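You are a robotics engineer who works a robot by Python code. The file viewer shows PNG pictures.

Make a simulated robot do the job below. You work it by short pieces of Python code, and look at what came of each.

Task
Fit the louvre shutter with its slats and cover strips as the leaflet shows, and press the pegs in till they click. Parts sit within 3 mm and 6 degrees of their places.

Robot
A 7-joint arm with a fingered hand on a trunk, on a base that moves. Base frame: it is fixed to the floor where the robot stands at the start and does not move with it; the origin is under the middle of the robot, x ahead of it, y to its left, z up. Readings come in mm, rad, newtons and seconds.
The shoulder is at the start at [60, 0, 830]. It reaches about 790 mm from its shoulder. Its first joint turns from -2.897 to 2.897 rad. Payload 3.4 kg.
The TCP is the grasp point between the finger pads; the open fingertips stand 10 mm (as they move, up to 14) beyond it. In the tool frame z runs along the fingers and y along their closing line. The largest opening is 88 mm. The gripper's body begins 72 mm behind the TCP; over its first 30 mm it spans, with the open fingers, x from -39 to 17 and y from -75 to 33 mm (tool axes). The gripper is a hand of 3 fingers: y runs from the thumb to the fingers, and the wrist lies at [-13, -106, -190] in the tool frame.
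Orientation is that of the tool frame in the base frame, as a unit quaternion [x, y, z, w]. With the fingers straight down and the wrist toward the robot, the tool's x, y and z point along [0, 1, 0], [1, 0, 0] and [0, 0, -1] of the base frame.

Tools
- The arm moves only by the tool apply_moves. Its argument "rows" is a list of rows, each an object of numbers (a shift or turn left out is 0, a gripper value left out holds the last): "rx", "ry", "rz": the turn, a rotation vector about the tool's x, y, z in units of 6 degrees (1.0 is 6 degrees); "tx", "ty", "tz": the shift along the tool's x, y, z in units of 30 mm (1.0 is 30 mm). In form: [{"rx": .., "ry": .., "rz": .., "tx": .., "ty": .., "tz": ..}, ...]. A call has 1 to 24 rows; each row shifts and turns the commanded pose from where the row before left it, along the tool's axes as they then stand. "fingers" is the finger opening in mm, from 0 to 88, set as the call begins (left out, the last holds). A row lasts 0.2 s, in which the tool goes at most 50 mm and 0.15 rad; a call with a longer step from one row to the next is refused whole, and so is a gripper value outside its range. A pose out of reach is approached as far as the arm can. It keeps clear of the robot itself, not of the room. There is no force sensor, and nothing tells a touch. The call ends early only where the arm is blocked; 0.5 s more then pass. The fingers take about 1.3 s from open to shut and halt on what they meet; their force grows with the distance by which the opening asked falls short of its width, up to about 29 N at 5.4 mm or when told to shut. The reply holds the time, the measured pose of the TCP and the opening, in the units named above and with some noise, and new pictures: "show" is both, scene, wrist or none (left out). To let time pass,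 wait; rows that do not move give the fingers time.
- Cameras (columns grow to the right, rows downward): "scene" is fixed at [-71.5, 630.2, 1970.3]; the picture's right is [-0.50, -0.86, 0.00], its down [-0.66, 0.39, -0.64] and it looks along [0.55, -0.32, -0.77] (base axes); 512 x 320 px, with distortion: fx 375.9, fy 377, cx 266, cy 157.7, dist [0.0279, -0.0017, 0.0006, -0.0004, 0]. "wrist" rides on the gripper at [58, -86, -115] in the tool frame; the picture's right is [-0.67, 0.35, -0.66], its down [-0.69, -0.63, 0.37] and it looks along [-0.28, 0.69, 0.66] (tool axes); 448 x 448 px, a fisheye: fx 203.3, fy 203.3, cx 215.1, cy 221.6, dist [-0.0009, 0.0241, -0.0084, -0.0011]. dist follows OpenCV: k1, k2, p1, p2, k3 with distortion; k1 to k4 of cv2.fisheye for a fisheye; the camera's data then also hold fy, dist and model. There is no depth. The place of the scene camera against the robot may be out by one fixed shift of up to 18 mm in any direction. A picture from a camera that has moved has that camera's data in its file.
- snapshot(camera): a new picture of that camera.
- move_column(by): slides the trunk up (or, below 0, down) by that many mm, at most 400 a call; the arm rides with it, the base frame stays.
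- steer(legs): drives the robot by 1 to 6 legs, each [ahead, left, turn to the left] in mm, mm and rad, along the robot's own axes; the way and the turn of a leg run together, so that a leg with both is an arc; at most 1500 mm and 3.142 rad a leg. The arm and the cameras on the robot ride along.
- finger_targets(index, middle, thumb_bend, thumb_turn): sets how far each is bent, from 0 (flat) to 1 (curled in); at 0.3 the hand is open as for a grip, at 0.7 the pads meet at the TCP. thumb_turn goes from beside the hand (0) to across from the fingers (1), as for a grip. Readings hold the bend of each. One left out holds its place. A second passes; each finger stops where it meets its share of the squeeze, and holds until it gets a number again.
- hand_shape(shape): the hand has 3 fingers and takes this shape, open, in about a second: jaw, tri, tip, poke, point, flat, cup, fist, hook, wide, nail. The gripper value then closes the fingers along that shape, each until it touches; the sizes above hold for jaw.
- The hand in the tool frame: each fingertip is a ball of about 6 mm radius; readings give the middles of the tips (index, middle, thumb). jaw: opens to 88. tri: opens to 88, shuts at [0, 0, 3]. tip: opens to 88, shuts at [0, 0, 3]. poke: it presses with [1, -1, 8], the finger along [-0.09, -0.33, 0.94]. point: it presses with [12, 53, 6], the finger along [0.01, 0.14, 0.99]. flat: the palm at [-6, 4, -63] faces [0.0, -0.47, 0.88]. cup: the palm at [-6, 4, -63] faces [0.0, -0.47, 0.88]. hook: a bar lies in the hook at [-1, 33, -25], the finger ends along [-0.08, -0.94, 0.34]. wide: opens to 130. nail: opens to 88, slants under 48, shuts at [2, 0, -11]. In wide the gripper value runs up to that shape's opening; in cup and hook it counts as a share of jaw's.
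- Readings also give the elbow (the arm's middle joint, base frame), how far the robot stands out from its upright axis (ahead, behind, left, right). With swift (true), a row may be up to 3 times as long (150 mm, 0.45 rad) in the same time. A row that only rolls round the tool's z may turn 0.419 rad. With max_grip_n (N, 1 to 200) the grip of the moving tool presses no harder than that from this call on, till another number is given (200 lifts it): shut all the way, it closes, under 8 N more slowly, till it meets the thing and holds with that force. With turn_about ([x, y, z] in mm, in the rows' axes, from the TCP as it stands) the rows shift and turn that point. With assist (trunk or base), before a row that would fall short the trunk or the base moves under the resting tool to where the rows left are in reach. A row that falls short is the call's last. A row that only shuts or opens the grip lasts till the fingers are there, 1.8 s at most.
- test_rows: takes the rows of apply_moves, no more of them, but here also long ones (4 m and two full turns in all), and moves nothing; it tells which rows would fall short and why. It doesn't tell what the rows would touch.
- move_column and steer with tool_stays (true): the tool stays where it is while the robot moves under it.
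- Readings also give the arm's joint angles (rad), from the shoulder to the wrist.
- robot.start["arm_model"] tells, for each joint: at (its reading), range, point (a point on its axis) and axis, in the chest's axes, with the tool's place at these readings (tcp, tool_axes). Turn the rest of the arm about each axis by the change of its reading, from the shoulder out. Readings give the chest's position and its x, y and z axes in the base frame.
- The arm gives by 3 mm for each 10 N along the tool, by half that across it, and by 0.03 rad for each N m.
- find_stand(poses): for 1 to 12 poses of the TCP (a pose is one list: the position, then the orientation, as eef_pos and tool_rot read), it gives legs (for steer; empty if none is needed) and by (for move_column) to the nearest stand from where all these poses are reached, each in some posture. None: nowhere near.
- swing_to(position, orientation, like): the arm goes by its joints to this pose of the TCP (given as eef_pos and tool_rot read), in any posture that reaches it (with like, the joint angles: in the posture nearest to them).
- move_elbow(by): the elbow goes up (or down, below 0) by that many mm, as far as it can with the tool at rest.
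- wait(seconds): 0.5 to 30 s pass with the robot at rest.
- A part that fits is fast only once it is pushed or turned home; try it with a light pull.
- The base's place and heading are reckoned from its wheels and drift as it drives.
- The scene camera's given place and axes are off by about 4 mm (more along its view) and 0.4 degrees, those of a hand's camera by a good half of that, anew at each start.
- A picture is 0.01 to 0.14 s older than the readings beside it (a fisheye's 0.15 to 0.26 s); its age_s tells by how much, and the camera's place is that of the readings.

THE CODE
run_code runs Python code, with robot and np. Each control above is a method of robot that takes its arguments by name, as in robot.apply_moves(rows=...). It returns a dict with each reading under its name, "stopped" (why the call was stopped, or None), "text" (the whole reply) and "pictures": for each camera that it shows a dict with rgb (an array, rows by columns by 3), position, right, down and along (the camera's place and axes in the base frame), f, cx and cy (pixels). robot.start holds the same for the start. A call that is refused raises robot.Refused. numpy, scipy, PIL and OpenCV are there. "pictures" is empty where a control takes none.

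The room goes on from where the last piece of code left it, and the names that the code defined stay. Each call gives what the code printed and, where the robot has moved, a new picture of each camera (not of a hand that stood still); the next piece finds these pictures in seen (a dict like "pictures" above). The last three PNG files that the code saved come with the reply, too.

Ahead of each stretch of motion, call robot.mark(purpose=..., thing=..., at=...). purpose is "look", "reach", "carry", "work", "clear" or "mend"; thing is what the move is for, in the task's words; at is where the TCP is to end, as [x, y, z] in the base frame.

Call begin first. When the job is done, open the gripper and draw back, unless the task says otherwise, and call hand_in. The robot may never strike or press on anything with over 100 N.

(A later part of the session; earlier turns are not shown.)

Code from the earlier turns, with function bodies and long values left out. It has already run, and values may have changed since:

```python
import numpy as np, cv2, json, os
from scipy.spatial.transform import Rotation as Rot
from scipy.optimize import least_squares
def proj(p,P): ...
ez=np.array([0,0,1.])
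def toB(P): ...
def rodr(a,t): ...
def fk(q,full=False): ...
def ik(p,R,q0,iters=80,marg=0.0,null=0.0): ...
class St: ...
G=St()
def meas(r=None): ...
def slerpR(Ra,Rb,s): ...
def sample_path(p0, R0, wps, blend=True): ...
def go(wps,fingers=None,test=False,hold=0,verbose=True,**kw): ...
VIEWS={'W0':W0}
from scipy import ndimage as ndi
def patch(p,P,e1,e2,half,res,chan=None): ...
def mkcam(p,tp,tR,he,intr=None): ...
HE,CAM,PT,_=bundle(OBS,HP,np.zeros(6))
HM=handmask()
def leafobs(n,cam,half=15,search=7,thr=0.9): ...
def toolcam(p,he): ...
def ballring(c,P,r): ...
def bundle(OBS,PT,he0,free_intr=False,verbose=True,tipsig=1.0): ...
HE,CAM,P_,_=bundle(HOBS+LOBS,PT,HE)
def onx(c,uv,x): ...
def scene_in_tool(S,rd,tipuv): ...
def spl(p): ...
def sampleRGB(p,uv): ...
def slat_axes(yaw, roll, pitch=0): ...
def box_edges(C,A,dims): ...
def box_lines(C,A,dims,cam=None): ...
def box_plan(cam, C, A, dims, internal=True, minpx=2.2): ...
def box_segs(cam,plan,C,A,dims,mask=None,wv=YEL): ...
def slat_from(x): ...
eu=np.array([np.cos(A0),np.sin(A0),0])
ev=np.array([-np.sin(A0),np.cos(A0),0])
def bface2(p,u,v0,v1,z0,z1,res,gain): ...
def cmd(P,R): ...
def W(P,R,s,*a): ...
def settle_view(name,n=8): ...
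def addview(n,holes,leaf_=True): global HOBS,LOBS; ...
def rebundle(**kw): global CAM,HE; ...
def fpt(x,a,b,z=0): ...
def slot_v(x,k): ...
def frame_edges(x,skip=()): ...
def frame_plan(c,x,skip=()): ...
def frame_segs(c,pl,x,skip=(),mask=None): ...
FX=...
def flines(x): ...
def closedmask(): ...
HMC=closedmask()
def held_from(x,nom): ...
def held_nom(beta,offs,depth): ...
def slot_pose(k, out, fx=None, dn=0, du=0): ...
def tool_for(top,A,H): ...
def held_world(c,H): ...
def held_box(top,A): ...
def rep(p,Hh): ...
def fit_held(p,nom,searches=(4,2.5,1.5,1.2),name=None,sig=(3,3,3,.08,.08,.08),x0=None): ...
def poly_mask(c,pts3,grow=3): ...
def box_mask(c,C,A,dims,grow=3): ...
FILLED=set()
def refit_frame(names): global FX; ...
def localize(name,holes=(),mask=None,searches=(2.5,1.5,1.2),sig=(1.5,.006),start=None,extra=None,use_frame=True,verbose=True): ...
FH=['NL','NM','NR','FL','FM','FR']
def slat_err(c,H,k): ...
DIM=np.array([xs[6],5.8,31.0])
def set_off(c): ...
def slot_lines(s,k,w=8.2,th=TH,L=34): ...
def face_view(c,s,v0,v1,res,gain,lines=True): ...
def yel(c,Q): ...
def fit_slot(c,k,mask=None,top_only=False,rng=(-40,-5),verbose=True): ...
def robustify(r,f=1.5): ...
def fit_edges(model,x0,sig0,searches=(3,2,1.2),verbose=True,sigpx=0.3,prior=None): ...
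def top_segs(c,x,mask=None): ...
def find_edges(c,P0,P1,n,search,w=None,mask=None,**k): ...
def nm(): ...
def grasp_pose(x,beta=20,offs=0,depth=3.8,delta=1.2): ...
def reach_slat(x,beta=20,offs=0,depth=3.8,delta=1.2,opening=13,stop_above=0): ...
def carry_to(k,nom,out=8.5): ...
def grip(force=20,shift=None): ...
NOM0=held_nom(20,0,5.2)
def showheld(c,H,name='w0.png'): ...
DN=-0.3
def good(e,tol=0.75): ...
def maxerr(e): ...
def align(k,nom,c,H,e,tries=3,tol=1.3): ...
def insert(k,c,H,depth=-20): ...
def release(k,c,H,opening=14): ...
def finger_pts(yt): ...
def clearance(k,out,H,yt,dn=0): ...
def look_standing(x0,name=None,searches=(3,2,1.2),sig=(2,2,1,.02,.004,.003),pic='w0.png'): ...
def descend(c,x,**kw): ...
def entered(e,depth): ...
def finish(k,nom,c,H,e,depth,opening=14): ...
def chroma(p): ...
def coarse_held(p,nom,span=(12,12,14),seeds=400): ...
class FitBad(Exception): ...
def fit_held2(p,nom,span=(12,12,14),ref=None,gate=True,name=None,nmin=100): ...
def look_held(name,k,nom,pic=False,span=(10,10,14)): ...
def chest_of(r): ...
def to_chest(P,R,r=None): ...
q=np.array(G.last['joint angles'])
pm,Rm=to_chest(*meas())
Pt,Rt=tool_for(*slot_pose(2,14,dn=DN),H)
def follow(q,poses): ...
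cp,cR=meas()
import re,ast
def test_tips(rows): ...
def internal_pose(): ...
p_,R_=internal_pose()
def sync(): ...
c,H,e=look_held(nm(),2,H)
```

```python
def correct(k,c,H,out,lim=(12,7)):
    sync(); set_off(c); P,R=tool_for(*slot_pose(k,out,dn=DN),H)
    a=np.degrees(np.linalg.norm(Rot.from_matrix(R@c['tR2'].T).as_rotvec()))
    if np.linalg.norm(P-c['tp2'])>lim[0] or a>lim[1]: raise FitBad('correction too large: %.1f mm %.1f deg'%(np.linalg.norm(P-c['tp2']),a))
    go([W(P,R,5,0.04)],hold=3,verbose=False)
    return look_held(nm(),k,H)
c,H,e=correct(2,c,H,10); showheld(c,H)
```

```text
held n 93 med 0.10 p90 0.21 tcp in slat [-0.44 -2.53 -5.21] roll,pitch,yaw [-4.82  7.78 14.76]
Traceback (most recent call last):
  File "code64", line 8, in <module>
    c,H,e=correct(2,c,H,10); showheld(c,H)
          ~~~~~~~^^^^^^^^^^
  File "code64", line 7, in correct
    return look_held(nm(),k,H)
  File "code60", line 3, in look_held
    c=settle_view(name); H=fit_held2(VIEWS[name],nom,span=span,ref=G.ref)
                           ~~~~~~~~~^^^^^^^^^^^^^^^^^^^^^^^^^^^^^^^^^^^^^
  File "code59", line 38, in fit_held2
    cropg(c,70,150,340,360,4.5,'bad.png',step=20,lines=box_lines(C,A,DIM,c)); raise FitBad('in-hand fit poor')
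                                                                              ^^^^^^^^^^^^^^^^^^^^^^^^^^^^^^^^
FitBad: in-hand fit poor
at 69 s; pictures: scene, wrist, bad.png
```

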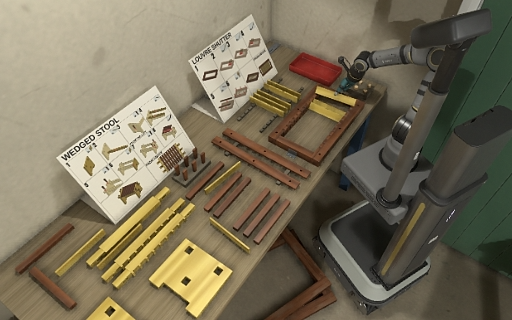

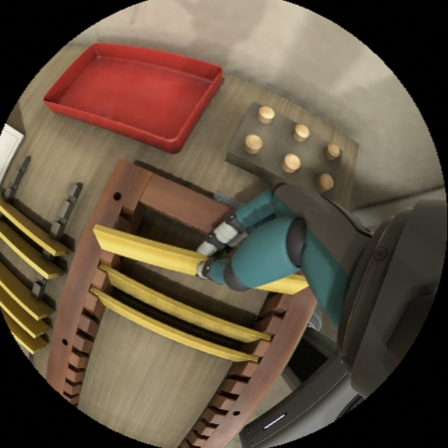

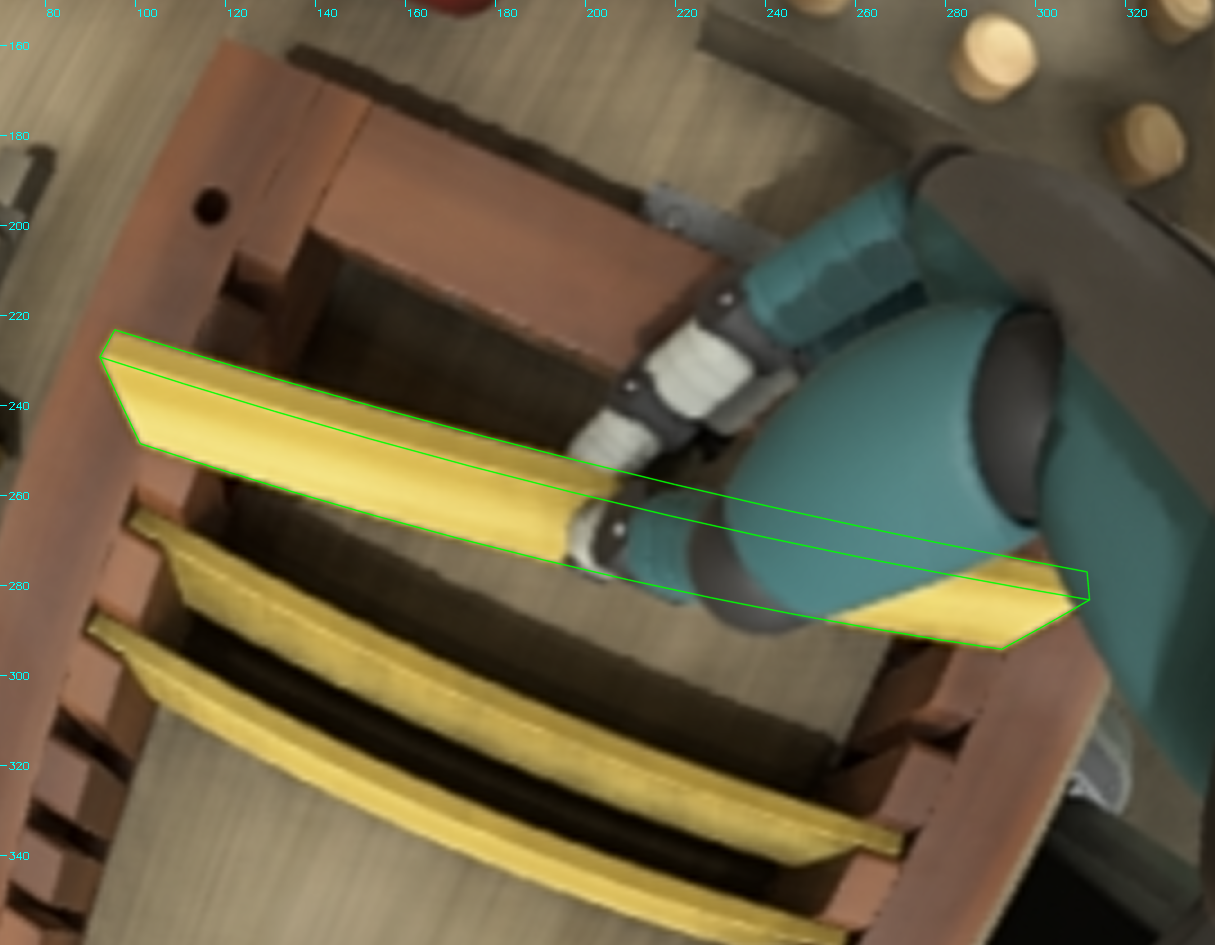

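```python
n='W%d'%G.n; H=fit_held2(VIEWS[n],H,ref=NOM0,nmin=80)
VIEWS[n]['mask']=HMC|box_mask(toolcam(VIEWS[n],HE),*held_box(*H)); c=localize(n,FH); e=slat_err(c,H,2)
top,A=held_world(c,H); print([toB(top+s*A[:,0]*DIM[0]/2-t*A[:,2]*DIM[2]).round(1) for s in(-1,1) for t in(0,1)])
for r in G.log[-6:]: print(r['t'],r['width'],r['bend'],r['fingertips'])
_fh=fit_held2
def fit_held2(p,nom,**k): return _fh(p,nom,**{'nmin':80,**k})
sync(); set_off(c)
r=go([(G.cp+10*ez,G.cR,5)],hold=4,max_grip_n=8); print(r['bend'],r['fingertips'])
c,H,e=look_held(nm(),2,H,span=(12,12,20)); showheld(c,H)
```

```text
held n 93 med 0.10 p90 0.21 tcp in slat [-0.43 -2.52 -5.21] roll,pitch,yaw [-4.81  7.78 14.76]
loc W33 n 168 med 0.16 holes ['NM', 'FM', 'FR'] [ 0.04 -0.04 -0.13  0.02  0.06  0.01] d [0.35 0.68 0.75] [-0.6  1.4  1.7] sd [0.14 0.08 0.13]
lower edge (du,dn,out): near [  1.82 -18.8   14.75] far [-1.28 13.02  4.63] roll,pitch,yaw [-4.51  2.81 10.23]
[array([ 579.5, -650.4,  863.3]), array([ 578.2, -634.8,  836.6]), array([ 757.8, -618.5,  873.3]), array([ 756.4, -602.9,  846.5])]
57.5 0.1 [0.7, 0.7, 0.69, 1.0] [[2.0, 5.0, 1.9], [-12.1, 3.7, 2.8], [-1.8, -8.5, 1.9]]
61.2 0.1 [0.7, 0.72, 0.69, 1.0] [[4.7, 5.3, 3.8], [-10.7, 0.6, 1.8], [1.1, -9.6, 3.0]]
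62.7 0.1 [0.7, 0.72, 0.69, 1.0] [[3.5, 5.6, 2.9], [-10.9, 2.3, 2.4], [1.1, -9.6, 3.0]]
65.3 0.1 [0.71, 0.7, 0.69, 1.0] [[2.3, 5.1, 3.2], [-8.0, 5.0, 4.3], [-2.9, -8.0, 2.1]]
67.3 0.1 [0.71, 0.71, 0.69, 1.0] [[2.0, 2.7, 2.1], [-7.7, 4.0, 2.7], [-3.0, -8.5, 3.5]]
68.6 0.1 [0.71, 0.69, 0.69, 1.0] [[5.1, 3.3, 1.7], [-5.2, 5.8, 4.7], [-1.9, -8.3, 2.1]]
sync [-1.  -0.2 -0.3] [ 0.0001  0.     -0.    ]
t=69.9 pos=[ 869.9 -303.1  871.6] B=[ 667.6 -634.8  871.6] w=0.0 q=[1.398, 0.483, 1.459, 2.136, 2.475, -0.724, -1.25] elbow=[526.4, -426.7, 1209.6] stop=None err [-0.1 -0.6 -0.5] [-0.003  0.002 -0.003]
[0.7, 0.71, 0.7, 0.99] [[3.4, 5.7, 2.9], [-9.1, 2.8, 3.0], [3.4, -9.2, 3.2]]
held n 137 med 0.10 p90 0.21 tcp in slat [-2.02 -2.64 -5.44] roll,pitch,yaw [ 10.72   0.37 -18.34]
loc W34 n 167 med 0.19 holes ['NM', 'FM'] [ 0.   -0.01 -0.19  0.  ] d [0.21 0.26 0.36] [-1.   1.4  1.3] sd [0.15 0.11 0.15]
lower edge (du,dn,out): near [14.65 43.48 15.24] far [  0.6  -26.03  23.34] roll,pitch,yaw [ 12.18  -5.04 -22.17]
tips [[3.4, 5.7, 2.9], [-9.1, 2.8, 3.0], [3.4, -9.2, 3.2]]
at 70 s; pictures: scene, wrist, w0.png
```

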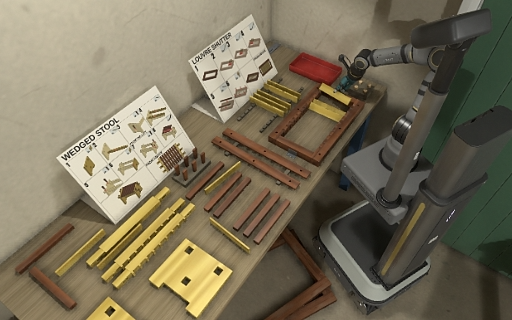

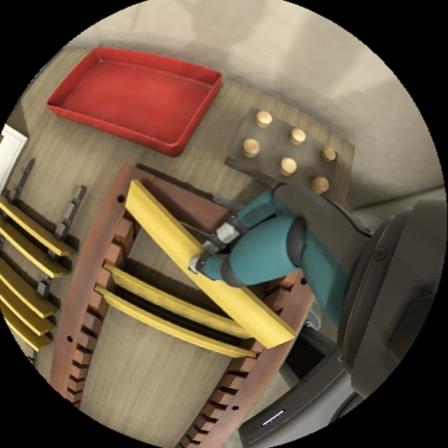

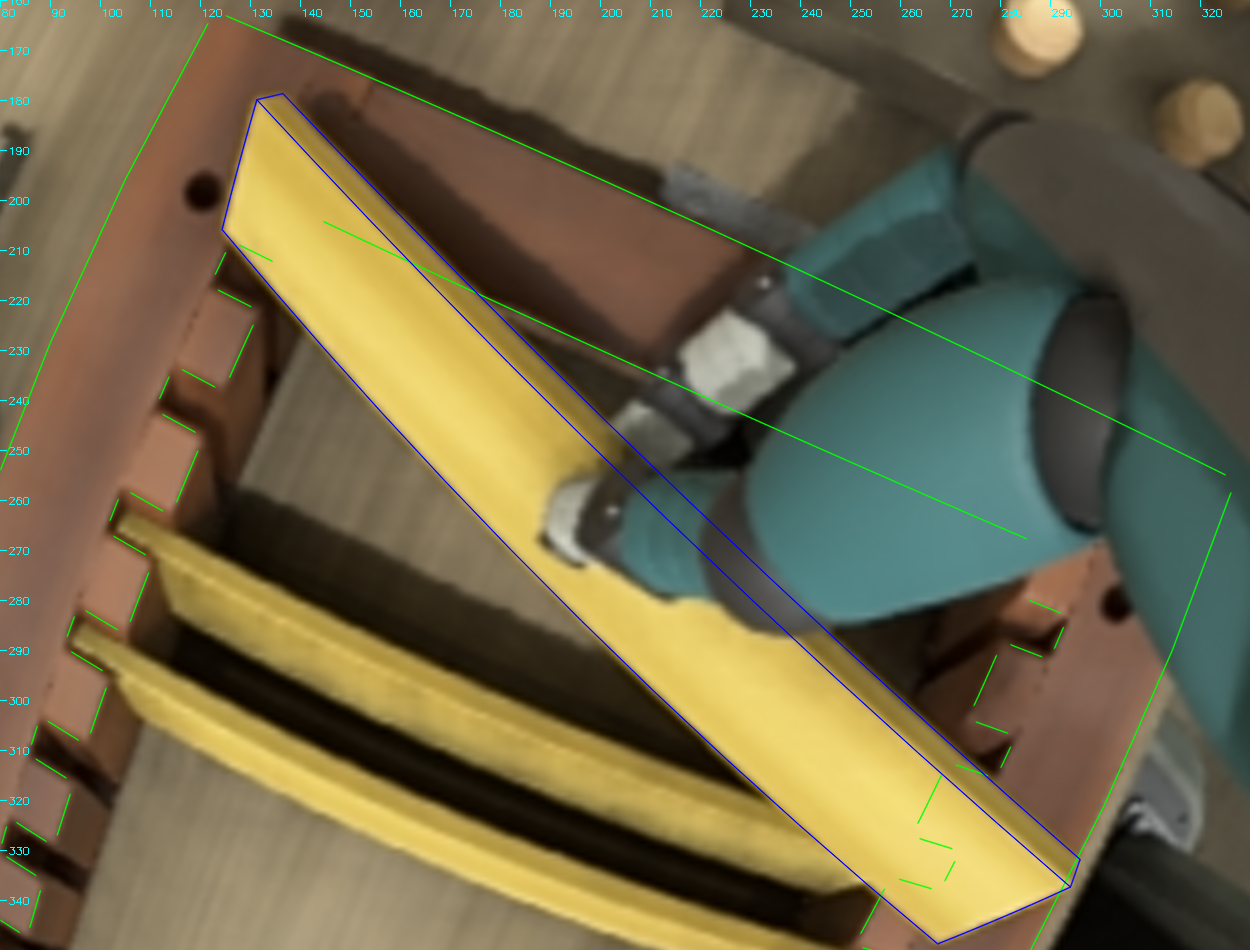

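```python
r=robot.finger_targets(index=0.705,middle=0.705,thumb_bend=0.72); G.last=r; G.log.append(r); print(r['text'])
c,H,e=look_held(nm(),2,NOM0,span=(12,12,22)); showheld(c,H)
```

```text
t: 70.8
eef_pos: [869.8, -303.1, 871.6]
tool_rot: [0.931, 0.096, 0.13, -0.327]
width: 1.5
shape: fingers
bend: [0.68, 0.69, 0.7, 1.0]
fingertips: [[5.2, 7.3, 3.4], [-9.0, 5.3, 5.1], [2.7, -9.2, 2.7]]
joint angles: [1.398, 0.483, 1.459, 2.136, 2.475, -0.724, -1.25]
elbow: [526.4, -426.7, 1209.6]
trunk travel left (down, up): [-453.0, 137.0]
robot x, y, heading: [413.1, -306.5, -0.005]
stands out: [479.0, 254.0, 267.0, 268.0]
chest position: [412.4, -306.0, 980.1]
chest axes: [[1.0, -0.0062, 0.0004], [0.0062, 1.0, -0.0003], [-0.0004, 0.0003, 1.0]]
held n 133 med 0.10 p90 0.20 tcp in slat [-2.24 -0.8  -3.98] roll,pitch,yaw [ 6.6  -5.63 -1.36]
loc W35 n 165 med 0.19 holes ['NM', 'FM'] [ 0.    0.01 -0.24  0.03] d [0.5  0.24 0.27] [-1.4  2.   1.5] sd [0.16 0.12 0.16]
lower edge (du,dn,out): near [11.31 15.45  1.03] far [ 7.22 -3.76 34.2 ] roll,pitch,yaw [  7.04 -10.92  -5.45]
tips [[5.2, 7.3, 3.4], [-9.0, 5.3, 5.1], [2.7, -9.2, 2.7]]
at 71 s; pictures: scene, wrist, w0.png
```

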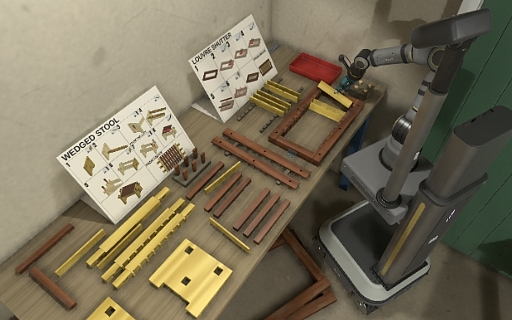

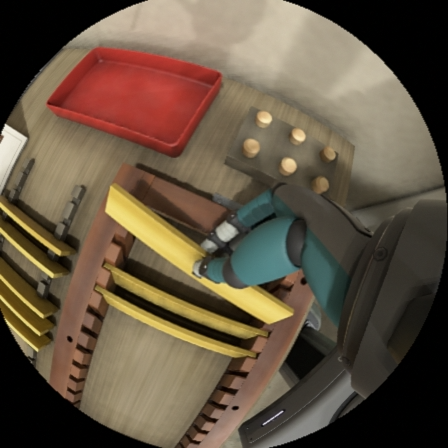

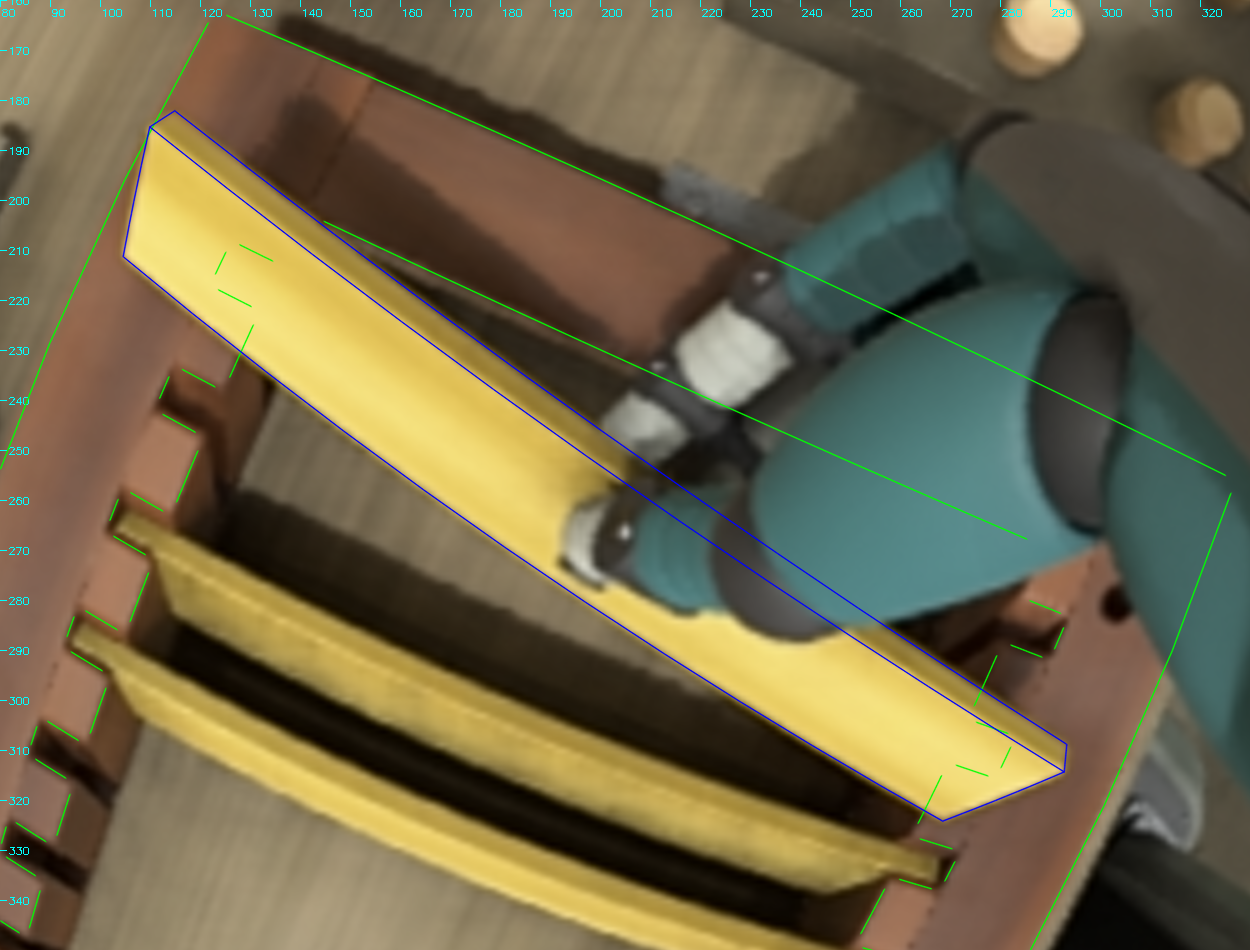

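```python
sync(); set_off(c); P,R=tool_for(*slot_pose(2,15,dn=DN),H)
print(toB(P-c['tp2']),np.degrees(toB(Rot.from_matrix(R@c['tR2'].T).as_rotvec())))
print(follow(np.array(G.last['joint angles']),[(P,R)]))
r=go([W(P,R,5,0.06)],hold=3); print(r['bend'],r['shape'])
c,H,e=look_held(nm(),2,H,span=(12,12,22)); showheld(c,H)
```

```text
sync [ 0.1  0.7 -0.5] [0.0001 0.0001 0.0001]
[-3.99179943 -1.93801139 -3.07329654] [-7.04183514  5.81262543 10.73183779]
[(array([ 1.28654555,  0.48215896,  1.40360078,  2.08440221,  2.38228875, -0.82793631, -1.36941555]), np.float64(0.014717958072676833))]
t=72.5 pos=[ 869.4 -305.6  869.6] B=[ 666.1 -636.9  869.6] w=1.5 q=[1.299, 0.489, 1.415, 2.089, 2.381, -0.824, -1.365] elbow=[538.5, -421.4, 1208.2] stop=None err [ 2.3 -1.4  1. ] [ 0.003 -0.002 -0.004]
[0.68, 0.7, 0.7, 1.0] fingers
held n 135 med 0.09 p90 0.20 tcp in slat [-2.07 -1.88 -4.59] roll,pitch,yaw [  6.84  -3.77 -11.12]
loc W36 n 139 med 0.17 holes ['NM', 'NR'] [ 0.11 -0.04 -0.02  0.17] d [-1.12  0.54  0.39] [-3.1  5.4  0.8] sd [0.19 0.14 0.14]
lower edge (du,dn,out): near [ 1.09 15.8  17.79] far [ -1.63 -15.28  14.31] roll,pitch,yaw [-0.06  1.11 -9.87]
tips [[5.2, 7.3, 3.4], [-8.6, 4.0, 5.0], [2.7, -9.2, 2.7]]
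at 73 s; pictures: scene, wrist, w0.png
```

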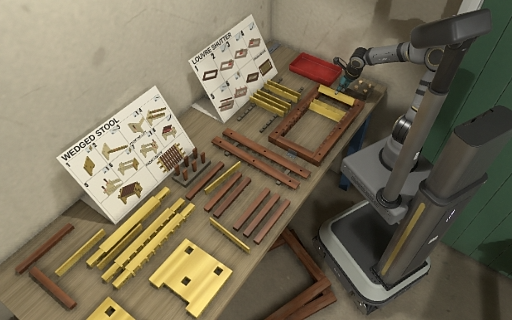

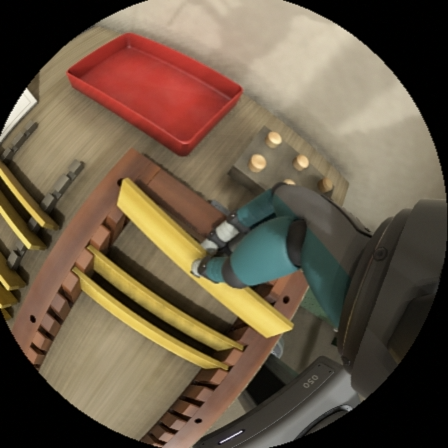

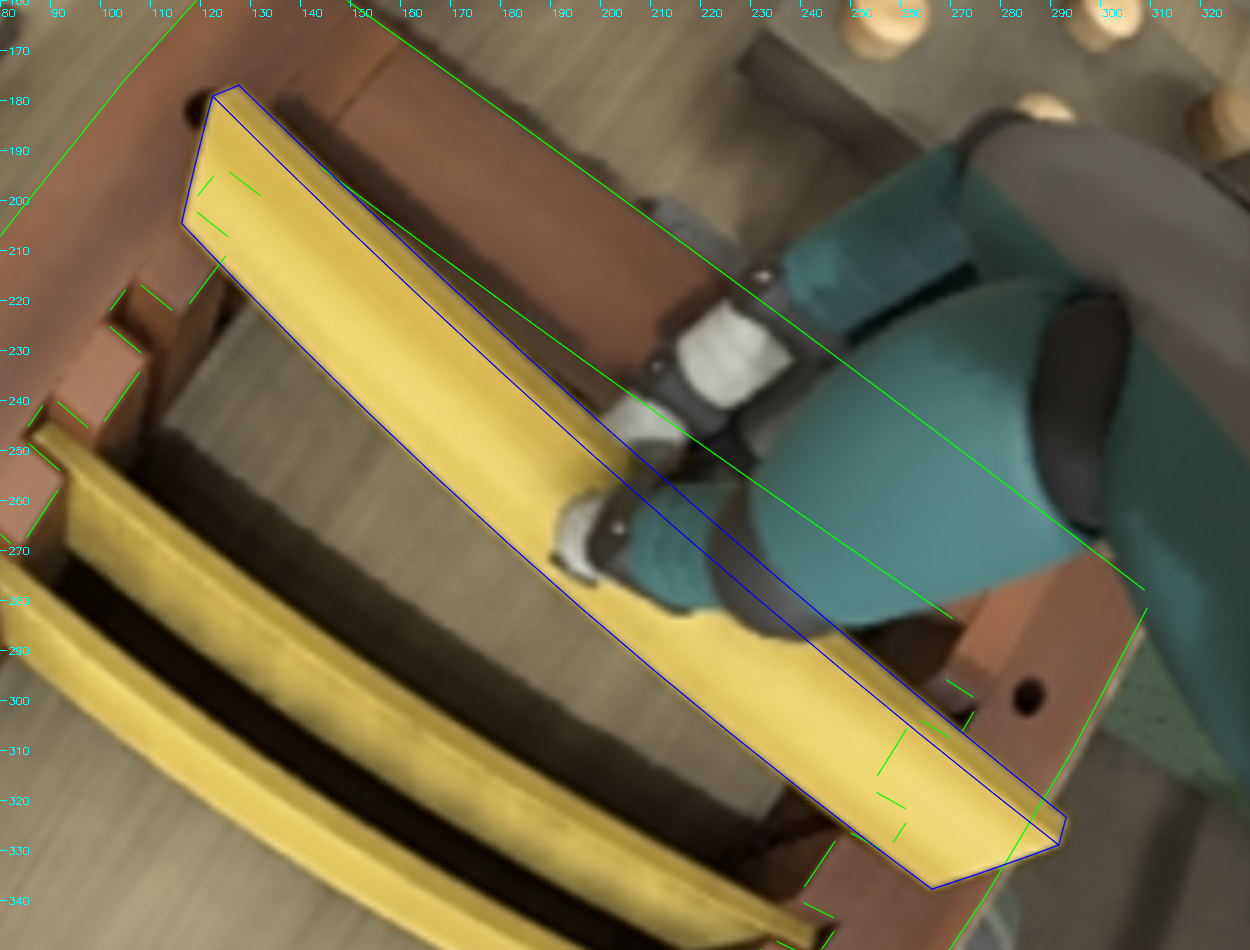

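```python
r=robot.finger_targets(middle=0.675); G.last=r; G.log.append(r); print(r['bend'],r['fingertips'],r['width'])
c,H,e=look_held(nm(),2,NOM0,span=(12,12,22))
r=robot.wait(seconds=0.6); G.last=r; G.log.append(r); print(r['bend'],r['fingertips'],r['width'])
c,H,e=look_held(nm(),2,H,span=(12,12,22)); showheld(c,H)
```

```text
[0.66, 0.66, 0.7, 1.0] [[5.1, 8.3, 3.4], [-9.3, 8.4, 5.4], [1.3, -8.1, 2.5]] 1.6
held n 130 med 0.10 p90 0.20 tcp in slat [-1.92  0.23 -4.52] roll,pitch,yaw [ 7.   -1.28  3.62]
loc W37 n 146 med 0.18 holes ['NM', 'FR'] [ 0.06 -0.06  0.23  0.02] d [-1.48  0.79  0.48] [-1.8 -0.5  0.5] sd [0.19 0.12 0.15]
lower edge (du,dn,out): near [-1.92 -8.5  22.31] far [-3.04  6.92  9.34] roll,pitch,yaw [0.82 4.14 4.85]
tips [[5.1, 8.3, 3.4], [-9.3, 8.4, 5.4], [1.3, -8.1, 2.5]]
[0.66, 0.66, 0.7, 1.0] [[5.1, 8.3, 3.4], [-8.8, 8.7, 4.7], [1.3, -8.1, 2.5]] 1.6
held n 130 med 0.09 p90 0.12 tcp in slat [-1.78  0.05 -4.43] roll,pitch,yaw [ 8.03 -2.51  2.88]
loc W38 n 145 med 0.18 holes ['NM'] [ 0.06 -0.04] d [-1.37  0.76  0.49] [-2.   0.3  0.7] sd [0.19 0.12 0.17]
lower edge (du,dn,out): near [-1.63 -6.75 20.31] far [-2.33  6.41 11.27] roll,pitch,yaw [1.83 2.93 4.12]
tips [[5.1, 8.3, 3.4], [-8.8, 8.7, 4.7], [1.3, -8.1, 2.5]]
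at 74 s; pictures: scene, wrist, w0.png
```

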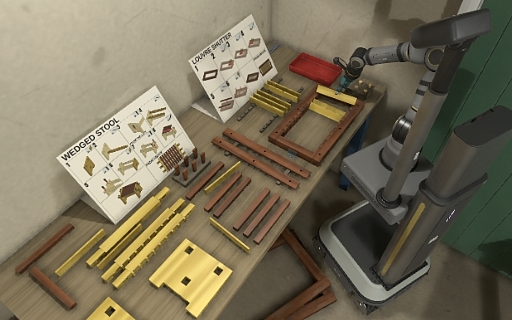

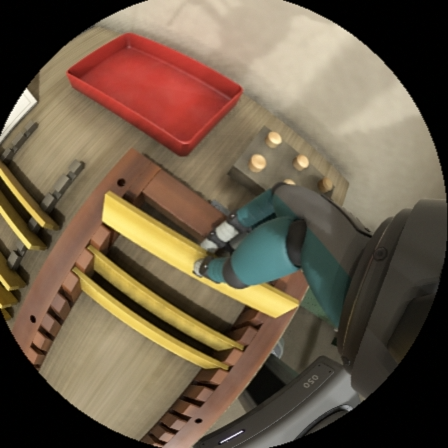

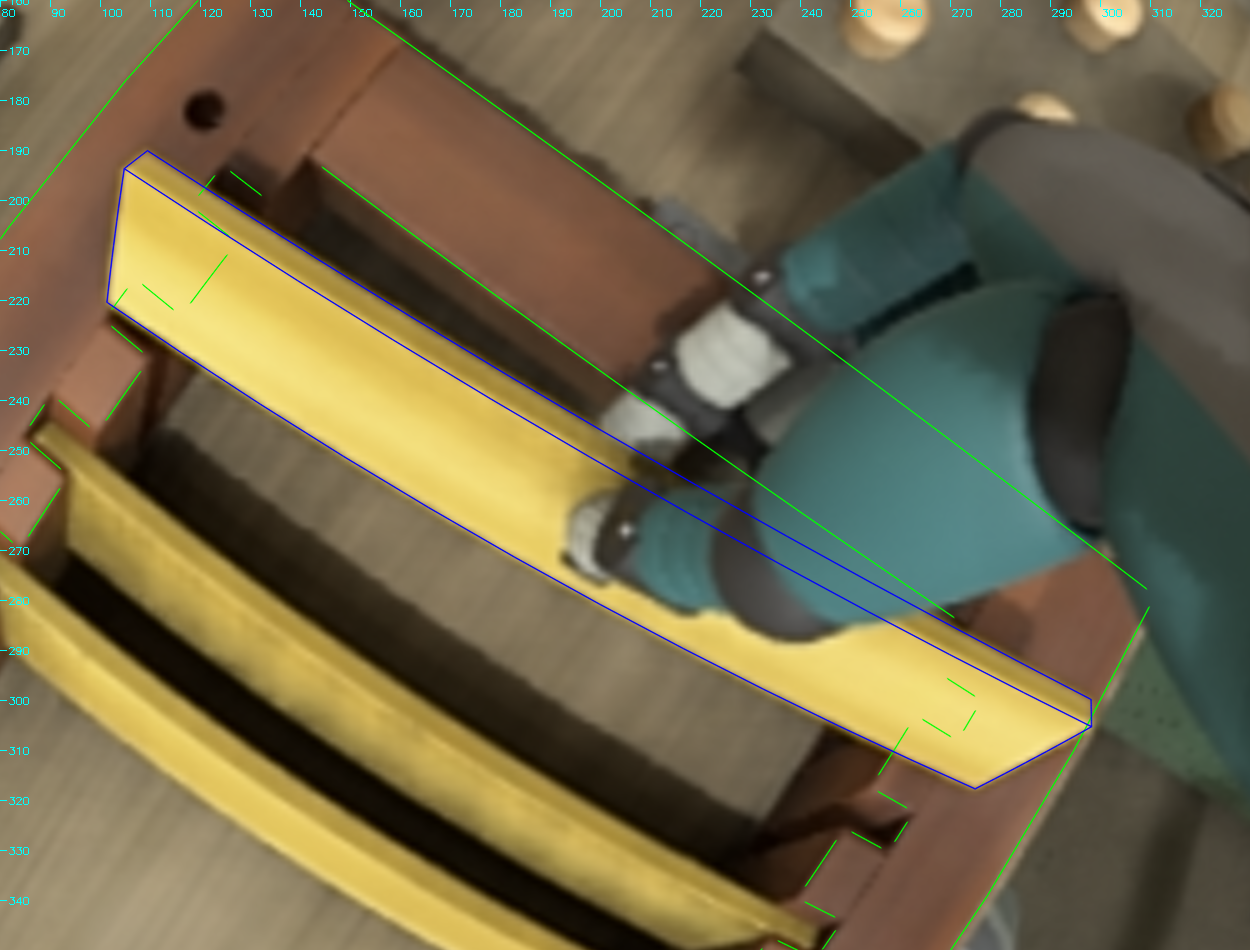

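```python
c,H,e=correct(2,c,H,8); print(G.last['bend']); showheld(c,H)
```

```text
held n 130 med 0.10 p90 0.19 tcp in slat [-1.76  0.04 -4.43] roll,pitch,yaw [ 8.02 -2.5   2.84]
loc W39 n 146 med 0.22 holes ['NM'] [0.12 0.18] d [ 0.41 -0.84 -0.74] [ 2.9 -6.4  0.4] sd [0.17 0.13 0.17]
lower edge (du,dn,out): near [-1.42 -1.27  7.29] far [-1.42  0.11  7.85] roll,pitch,yaw [ 0.02 -0.18  0.44]
tips [[5.1, 8.3, 3.4], [-8.8, 8.7, 4.7], [1.3, -8.1, 2.5]]
[0.66, 0.66, 0.7, 1.0]
at 75 s; pictures: scene, wrist, w0.png
```

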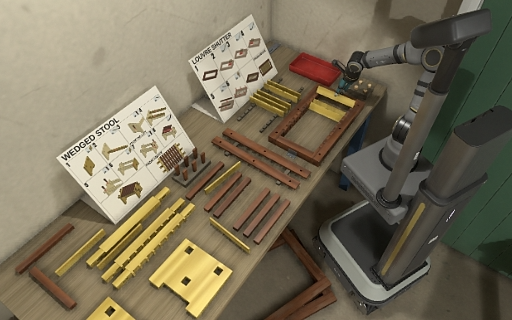

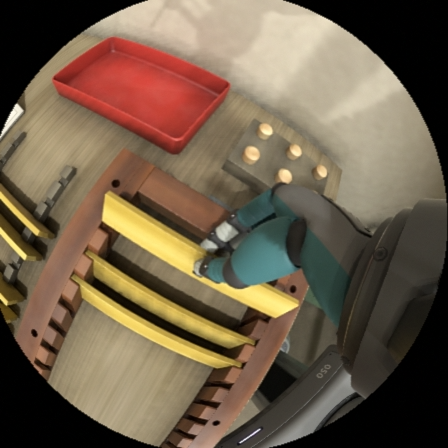

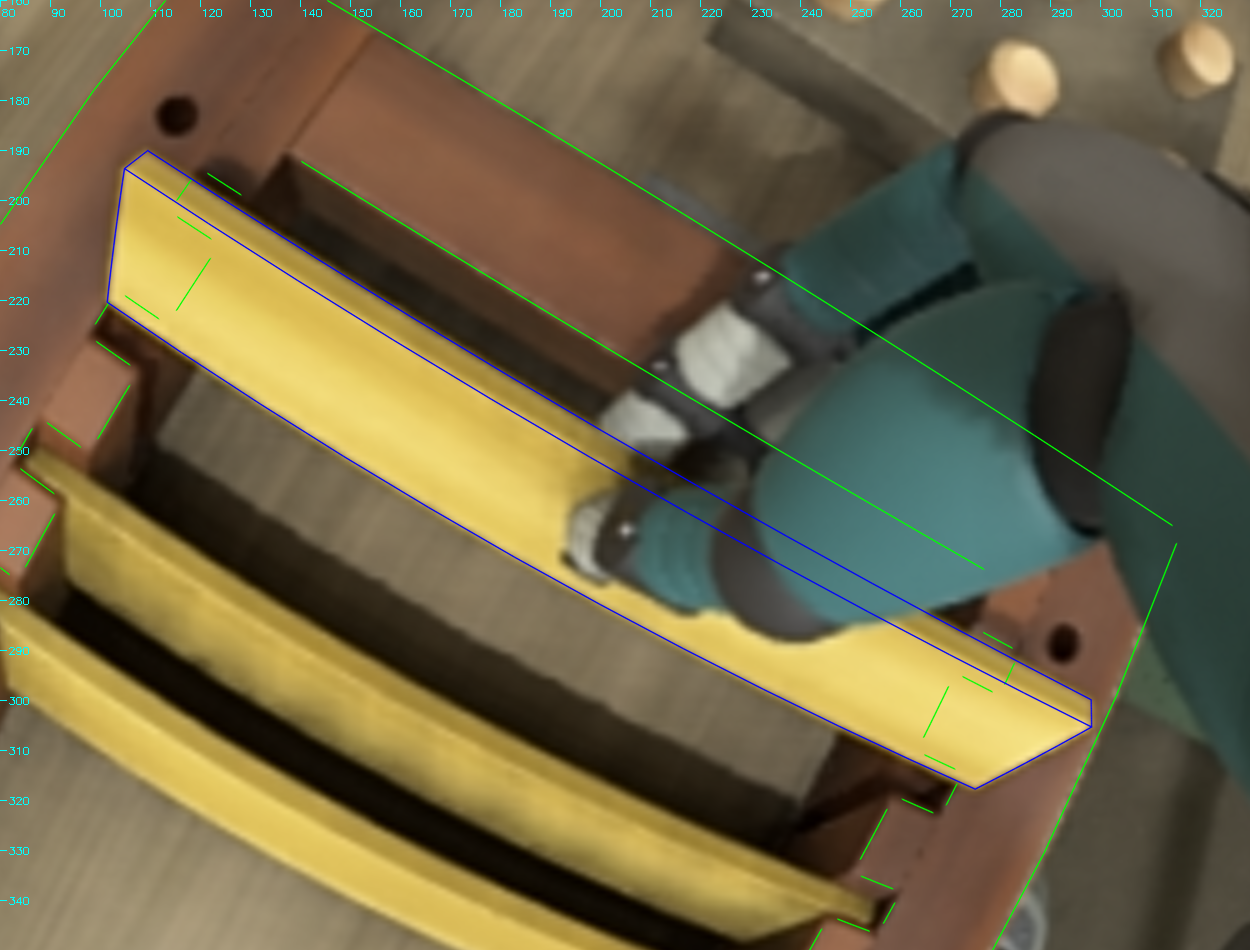

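```python
RIM=(np.hypot(*(np.mgrid[:448,:448]-223.5))>221).astype(np.uint8)
def hole2(p,P,mask,rad=4.05,search=3):
    # round dark hole by its rim's edge points; tolerant of a partly hidden surround
    P=np.array(P,float); t=np.linspace(0,2*np.pi,32,endpoint=False); D=np.cos(t)[:,None]*eu+np.sin(t)[:,None]*ev
    uv=np.round(proj(p,P+5.5*D)).astype(int)
    if (uv<1).any() or (uv>446).any(): return None
    if mask[uv[:,1],uv[:,0]].mean()>0.2: return None
    im,A,Bq=patch(p,P,eu,ev,search+rad+3,0.4,0); k=ndi.gaussian_filter(im,rad*0.55/0.4); k[np.hypot(A,Bq)>search]=1e9
    i=np.unravel_index(k.argmin(),k.shape); P=P+A[i]*eu+Bq[i]*ev; rs=np.arange(1.5,7.01,0.1)
    for _ in range(2):
        Q=P+rs[None,:,None]*D[:,None,:]; uv=proj(p,Q.reshape(-1,3)).reshape(32,-1,2); I=sampleRGB(p,uv)[...,0]
        g=I[:,6:]-I[:,:-6]; j=g.argmax(1); r=rs[3:-3][j]; w=g.max(1); ui=np.clip(np.round(proj(p,P+5.2*D)).astype(int),0,447)
        ok=(mask[ui[:,1],ui[:,0]]==0)&(w>2)
        if ok.sum()<20: return None
        M=np.c_[np.cos(t),np.sin(t),np.ones(32)][ok]; s=least_squares(lambda x:M@x-r[ok],[0,0,rad],loss='cauchy',f_scale=0.2)
        P=P+s.x[0]*eu+s.x[1]*ev
    if not 3.5<s.x[2]<4.8 or np.median(abs(s.fun))>0.25: return None
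    return proj(p,P)[0],P,s.x[2]
def slat_masks(c):
    m=np.zeros((448,448),np.uint8)
    for k in FILLED:
        C,A,dm=held_box(*slot_pose(k,-34.7)); m|=box_mask(c,C,A,[2*FX[4]-6,dm[1],dm[2]],grow=2)
    return m
def localize(name,holes=(),mask=None,searches=(2.2,1.4,1.2),sig=(1.5,.006),start=None,extra=None,use_frame=True,verbose=True,hs=7,hmask=None):
    p=VIEWS[name]; mask=p.get('mask',HM) if mask is None else mask
    tp0,tR0=start if start is not None else (p['tp'],p['tR'])
    def cam(x):
        tp=tp0+x[:3]; tR=Rot.from_rotvec(x[3:6]).as_matrix()@tR0; c=mkcam(p,tp,tR,HE); c['tp2']=tp; c['tR2']=tR; return c
    x=np.zeros(6); sg=np.array([sig[0]]*3+[sig[1]]*3); E=frame_edges(FX,FILLED) if use_frame else []
    hm=(cv2.erode(mask,np.ones((5,5),np.uint8))|RIM) if hmask is None else hmask
    def holeobs(c,se):
        o=[(k,hole2(c,PT[k],hm,search=se)) for k in holes]; return [(k,h[0]) for k,h in o if h is not None]
    ho=holeobs(cam(x),hs)
    if len(ho):
        x=least_squares(lambda x:np.r_[robustify(((proj(cam(x),[PT[k] for k,_ in ho])-[u for _,u in ho])/0.25).ravel(),6),x/sg],x,x_scale=sg).x
    m2=mask|slat_masks(cam(x))
    for se in searches:
        c=cam(x); ho=holeobs(c,2.5); segs=[(c,E[i][0],E[i][1],n,None) for i,n in frame_plan(c,FX,FILLED)] if use_frame else []
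        if extra is not None: segs+=[(c,*s) for s in extra]
        Q=[];U=[];N=[]
        for s in segs:
            for f in find_edges(*s[:4],se,s[4],m2): Q.append(s[1]+f[0]*(s[2]-s[1])); U.append(f[1]); N.append(f[2])
        Q,U,N=np.array(Q).reshape(-1,3),np.array(U).reshape(-1,2),np.array(N).reshape(-1,2)
        def raw(x):
            c=cam(x); return (((proj(c,Q)-U)*N).sum(1) if len(Q) else np.zeros(0)),((proj(c,[PT[k] for k,_ in ho])-[u for _,u in ho]).ravel() if ho else np.zeros(0))
        def res(x):
            a,b=raw(x); return np.r_[robustify(a/0.4,0.8),robustify(b/0.1,3),x/sg]
        s=least_squares(res,x,x_scale=sg); x=s.x
    c=cam(x); CAM[name]=c; a,b=raw(x); sd=np.sqrt(np.diag(np.linalg.inv(s.jac.T@s.jac)))
    c['locq']=(len(Q),np.median(abs(a)) if len(Q) else 0,len(ho)); c['holes']=ho
    if verbose: print('loc',name,'n',len(Q),'med %.2f'%c['locq'][1],[k for k,_ in ho],b.round(2),'d',toB(c['tp2']-p['tp']).round(2),(toB(Rot.from_matrix(c['tR2']@p['tR'].T).as_rotvec())*1e3).round(1),'sd',sd[:3].round(2))
    return c
for n in ('W36','W38'): localize(n,FH)
c=localize('W39',FH); e=slat_err(c,H,2)
print([(o,round(clearance(2,o,H,8.5),1),round(clearance(2,o,H,13),1)) for o in(-9,-12,-15,-20)])
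```

```text
loc W36 n 138 med 0.20 ['NM', 'NR', 'FM'] [ 0.1  -0.08  0.04  0.05 -0.12 -0.06] d [-1.53  0.68  0.48] [-2.2  0.8  0.3] sd [0.12 0.13 0.13]
loc W38 n 145 med 0.16 ['NM', 'FM', 'FR'] [ 0.09 -0.09 -0.05 -0.06  0.07  0.13] d [-1.47  0.7   0.31] [-0.5  0.3 -0.2] sd [0.15 0.09 0.16]
loc W39 n 143 med 0.19 ['NM', 'NR', 'FR'] [ 0.1  -0.05  0.16  0.03  0.05 -0.09] d [ 0.44 -0.72  0.01] [-2.3 -2.4 -0.7] sd [0.13 0.08 0.11]
lower edge (du,dn,out): near [-1.46 -0.59  8.07] far [-1.46  0.21  8.14] roll,pitch,yaw [-0.28 -0.02  0.25]
[(-9, np.float64(8.4), np.float64(5.5)), (-12, np.float64(7.5), np.float64(4.7)), (-15, np.float64(6.5), np.float64(4.0)), (-20, np.float64(4.9), np.float64(2.7))]
at 75 s; pictures: none, as the robot has not moved
```

```python
c,H,e=correct(2,c,H,5)
def enter(k,c,H,depth=-5):
    sync(); set_off(c)
    go([W(*tool_for(*slot_pose(k,min(3.5,0.5*(G.e[0]['near'][2]+G.e[0]['far'][2])-1),dn=DN),H),4,0.02),W(*tool_for(*slot_pose(k,depth,dn=DN),H),4)],hold=3,verbose=False)
    return look_held(nm(),k,H)
G.e=e
if maxerr(e)<1.2:
    c,H,e=enter(2,c,H,-6); showheld(c,H)
```

```text
held n 130 med 0.10 p90 0.12 tcp in slat [-1.86  0.06 -4.4 ] roll,pitch,yaw [ 8.03 -2.43  2.78]
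loc W40 n 153 med 0.17 ['NM', 'NR', 'FR'] [ 0.05 -0.01  0.27  0.01  0.05 -0.01] d [-0.95  0.19  0.28] [-0.4  0.1  0.1] sd [0.11 0.07 0.11]
lower edge (du,dn,out): near [1.09 0.95 4.99] far [ 1.09 -0.2   4.76] roll,pitch,yaw [ 0.17  0.07 -0.36]
tips [[5.1, 8.3, 3.4], [-8.8, 8.7, 4.7], [1.3, -8.1, 2.5]]
at 76 s; pictures: scene, wrist
```

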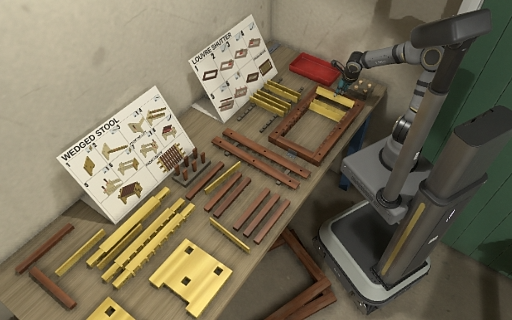

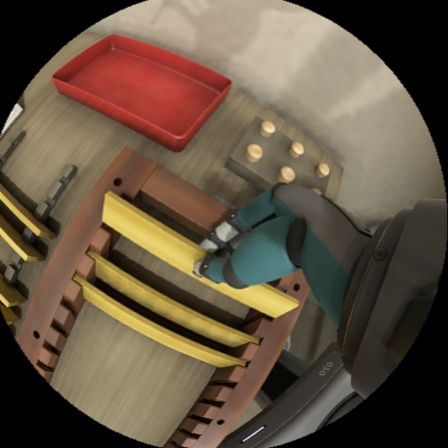

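```python
def sync():
    p,R=internal_pose(); d=np.linalg.norm(p-G.cp); a=np.linalg.norm(Rot.from_matrix(R@G.cR.T).as_rotvec())
    if d>2.2 or a>0.002: print('sync',toB(p-G.cp).round(1),toB(Rot.from_matrix(R@G.cR.T).as_rotvec()).round(4)); G.cp,G.cR=p,R
def cur_out(e): return 0.5*(e[0]['near'][2]+e[0]['far'][2])
def slide(k,c,H,e,outs,gain=0.65,speed=4):
    sync(); set_off(c); o=cur_out(e); P,R=tool_for(*slot_pose(k,o,dn=DN),H)
    P=c['tp2']+gain*(P-c['tp2']); R=slerpR(c['tR2'],R,gain); d=slot_pose(k,0)[1][:,2]
    if np.linalg.norm(P-c['tp2'])>4 or np.linalg.norm(Rot.from_matrix(R@c['tR2'].T).as_rotvec())>0.06: raise FitBad('too large')
    cp0=G.cp.copy()
    go([W(P+(t-o)*d,R,speed if i else 2.5,0.02) for i,t in enumerate(outs)],hold=3,verbose=False)
    return look_held(nm(),k,H)
c,H,e=slide(2,c,H,e,[4,-6]); showheld(c,H)
```

```text
held n 128 med 0.10 p90 0.20 tcp in slat [-1.75  0.16 -4.47] roll,pitch,yaw [11.35 -9.05  2.25]
loc W41 n 146 med 0.10 ['NM', 'FR'] [ 0.05  0.08 -0.    0.02] d [-0.05  0.27  0.56] [-0.1  1.3  1. ] sd [0.15 0.07 0.11]
lower edge (du,dn,out): near [  3.72   0.84 -15.8 ] far [ 2.62 -0.01  4.11] roll,pitch,yaw [ 3.38 -6.31 -0.09]
tips [[5.1, 8.3, 3.4], [-8.8, 8.7, 4.7], [1.3, -8.1, 2.5]]
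at 78 s; pictures: scene, wrist, w0.png
```

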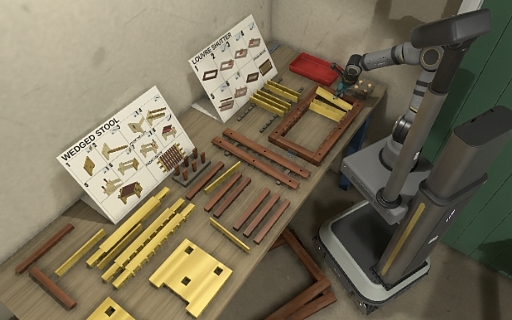

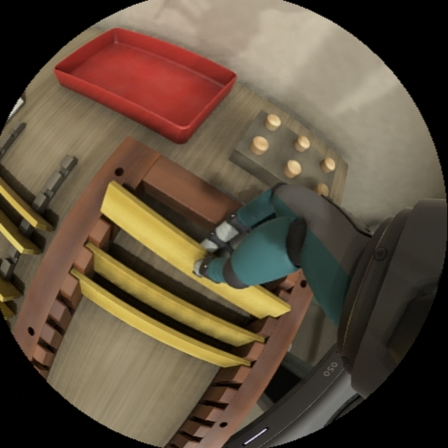

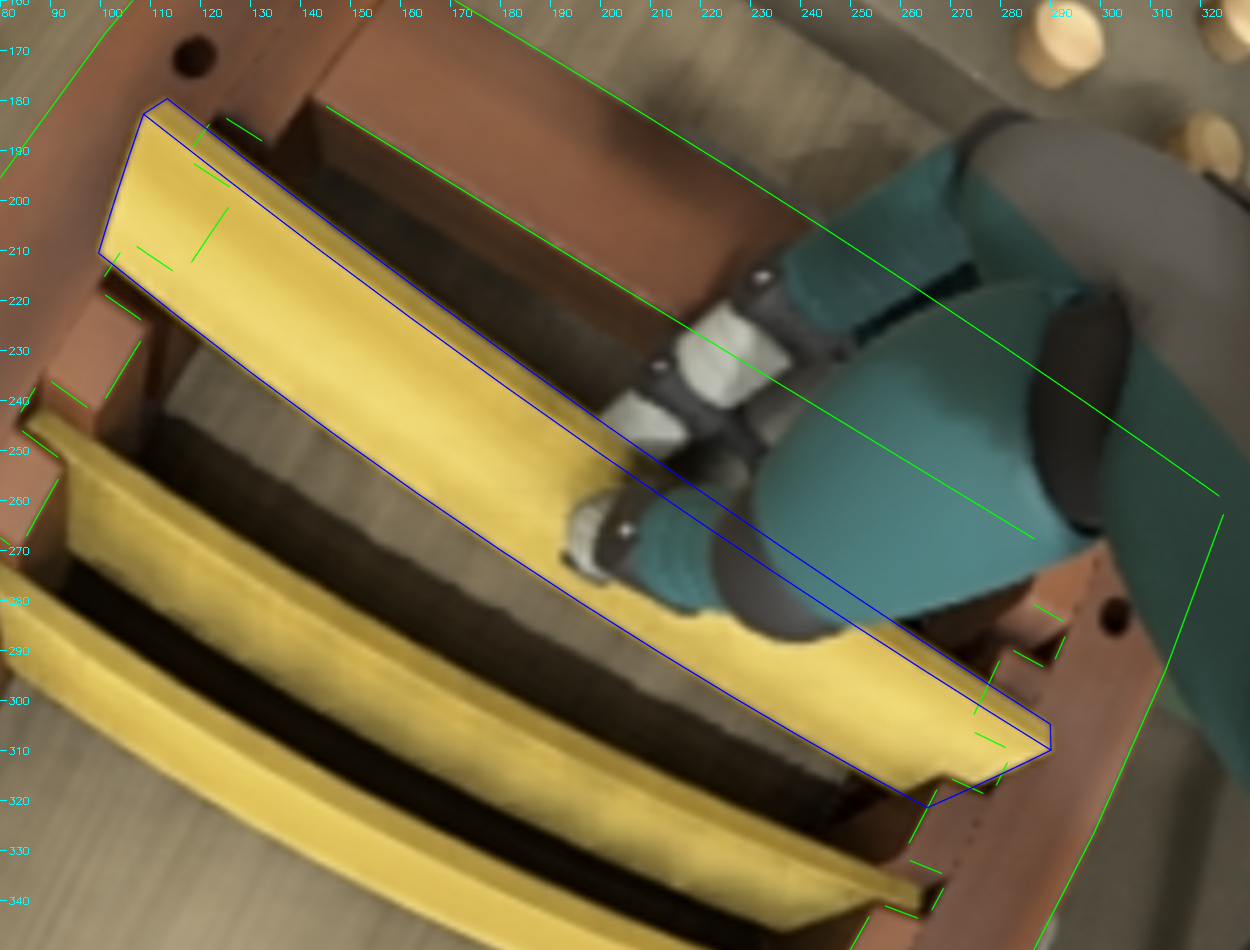

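```python
DU=-0.25
def pitched(k,near,far,du_far=None,du_near=None,dn=None):
    dn=DN if dn is None else dn
    t0,A0_=slot_pose(k,0); m=t0-A0_[:,2]*DIM[2]; ph=np.arcsin((near-far)/DIM[0]); A=A0_@rodr(np.array([0,1.,0]),ph)
    if du_far is not None: bot=m+A0_@np.array([DIM[0]/2+du_far,dn,far])-A[:,0]*DIM[0]/2
    else: bot=m+A0_@np.array([-DIM[0]/2+du_near,dn,near])+A[:,0]*DIM[0]/2
    return bot+A[:,2]*DIM[2],A
robot.mark(purpose='mend',thing='slat',at=tool_for(*slot_pose(2,-16),H)[0].tolist())
sync(); set_off(c)
go([W(*tool_for(*pitched(2,-10,6.5,du_far=1.0),H),4,0.03),W(*tool_for(*pitched(2,-8,5.5,du_far=-0.4),H),2,0.03)],hold=3,verbose=False)
c,H,e=look_held(nm(),2,H); showheld(c,H)
```

```text
held n 130 med 0.10 p90 0.20 tcp in slat [-1.89  0.36 -4.19] roll,pitch,yaw [11.64 -9.18  1.73]
loc W42 n 137 med 0.11 ['NM', 'NR', 'FR'] [ 0.09 -0.05  0.29  0.04  0.04  0.07] d [ 0.23 -0.12  0.89] [-0.7 -2.4 -1.2] sd [0.11 0.07 0.09]
lower edge (du,dn,out): near [ 1.19  0.3  -9.05] far [ 0.59 -1.39  5.52] roll,pitch,yaw [-0.16 -4.61 -0.54]
tips [[5.1, 8.3, 3.4], [-8.8, 8.7, 4.7], [1.3, -8.1, 2.5]]
at 79 s; pictures: scene, wrist, w0.png
```

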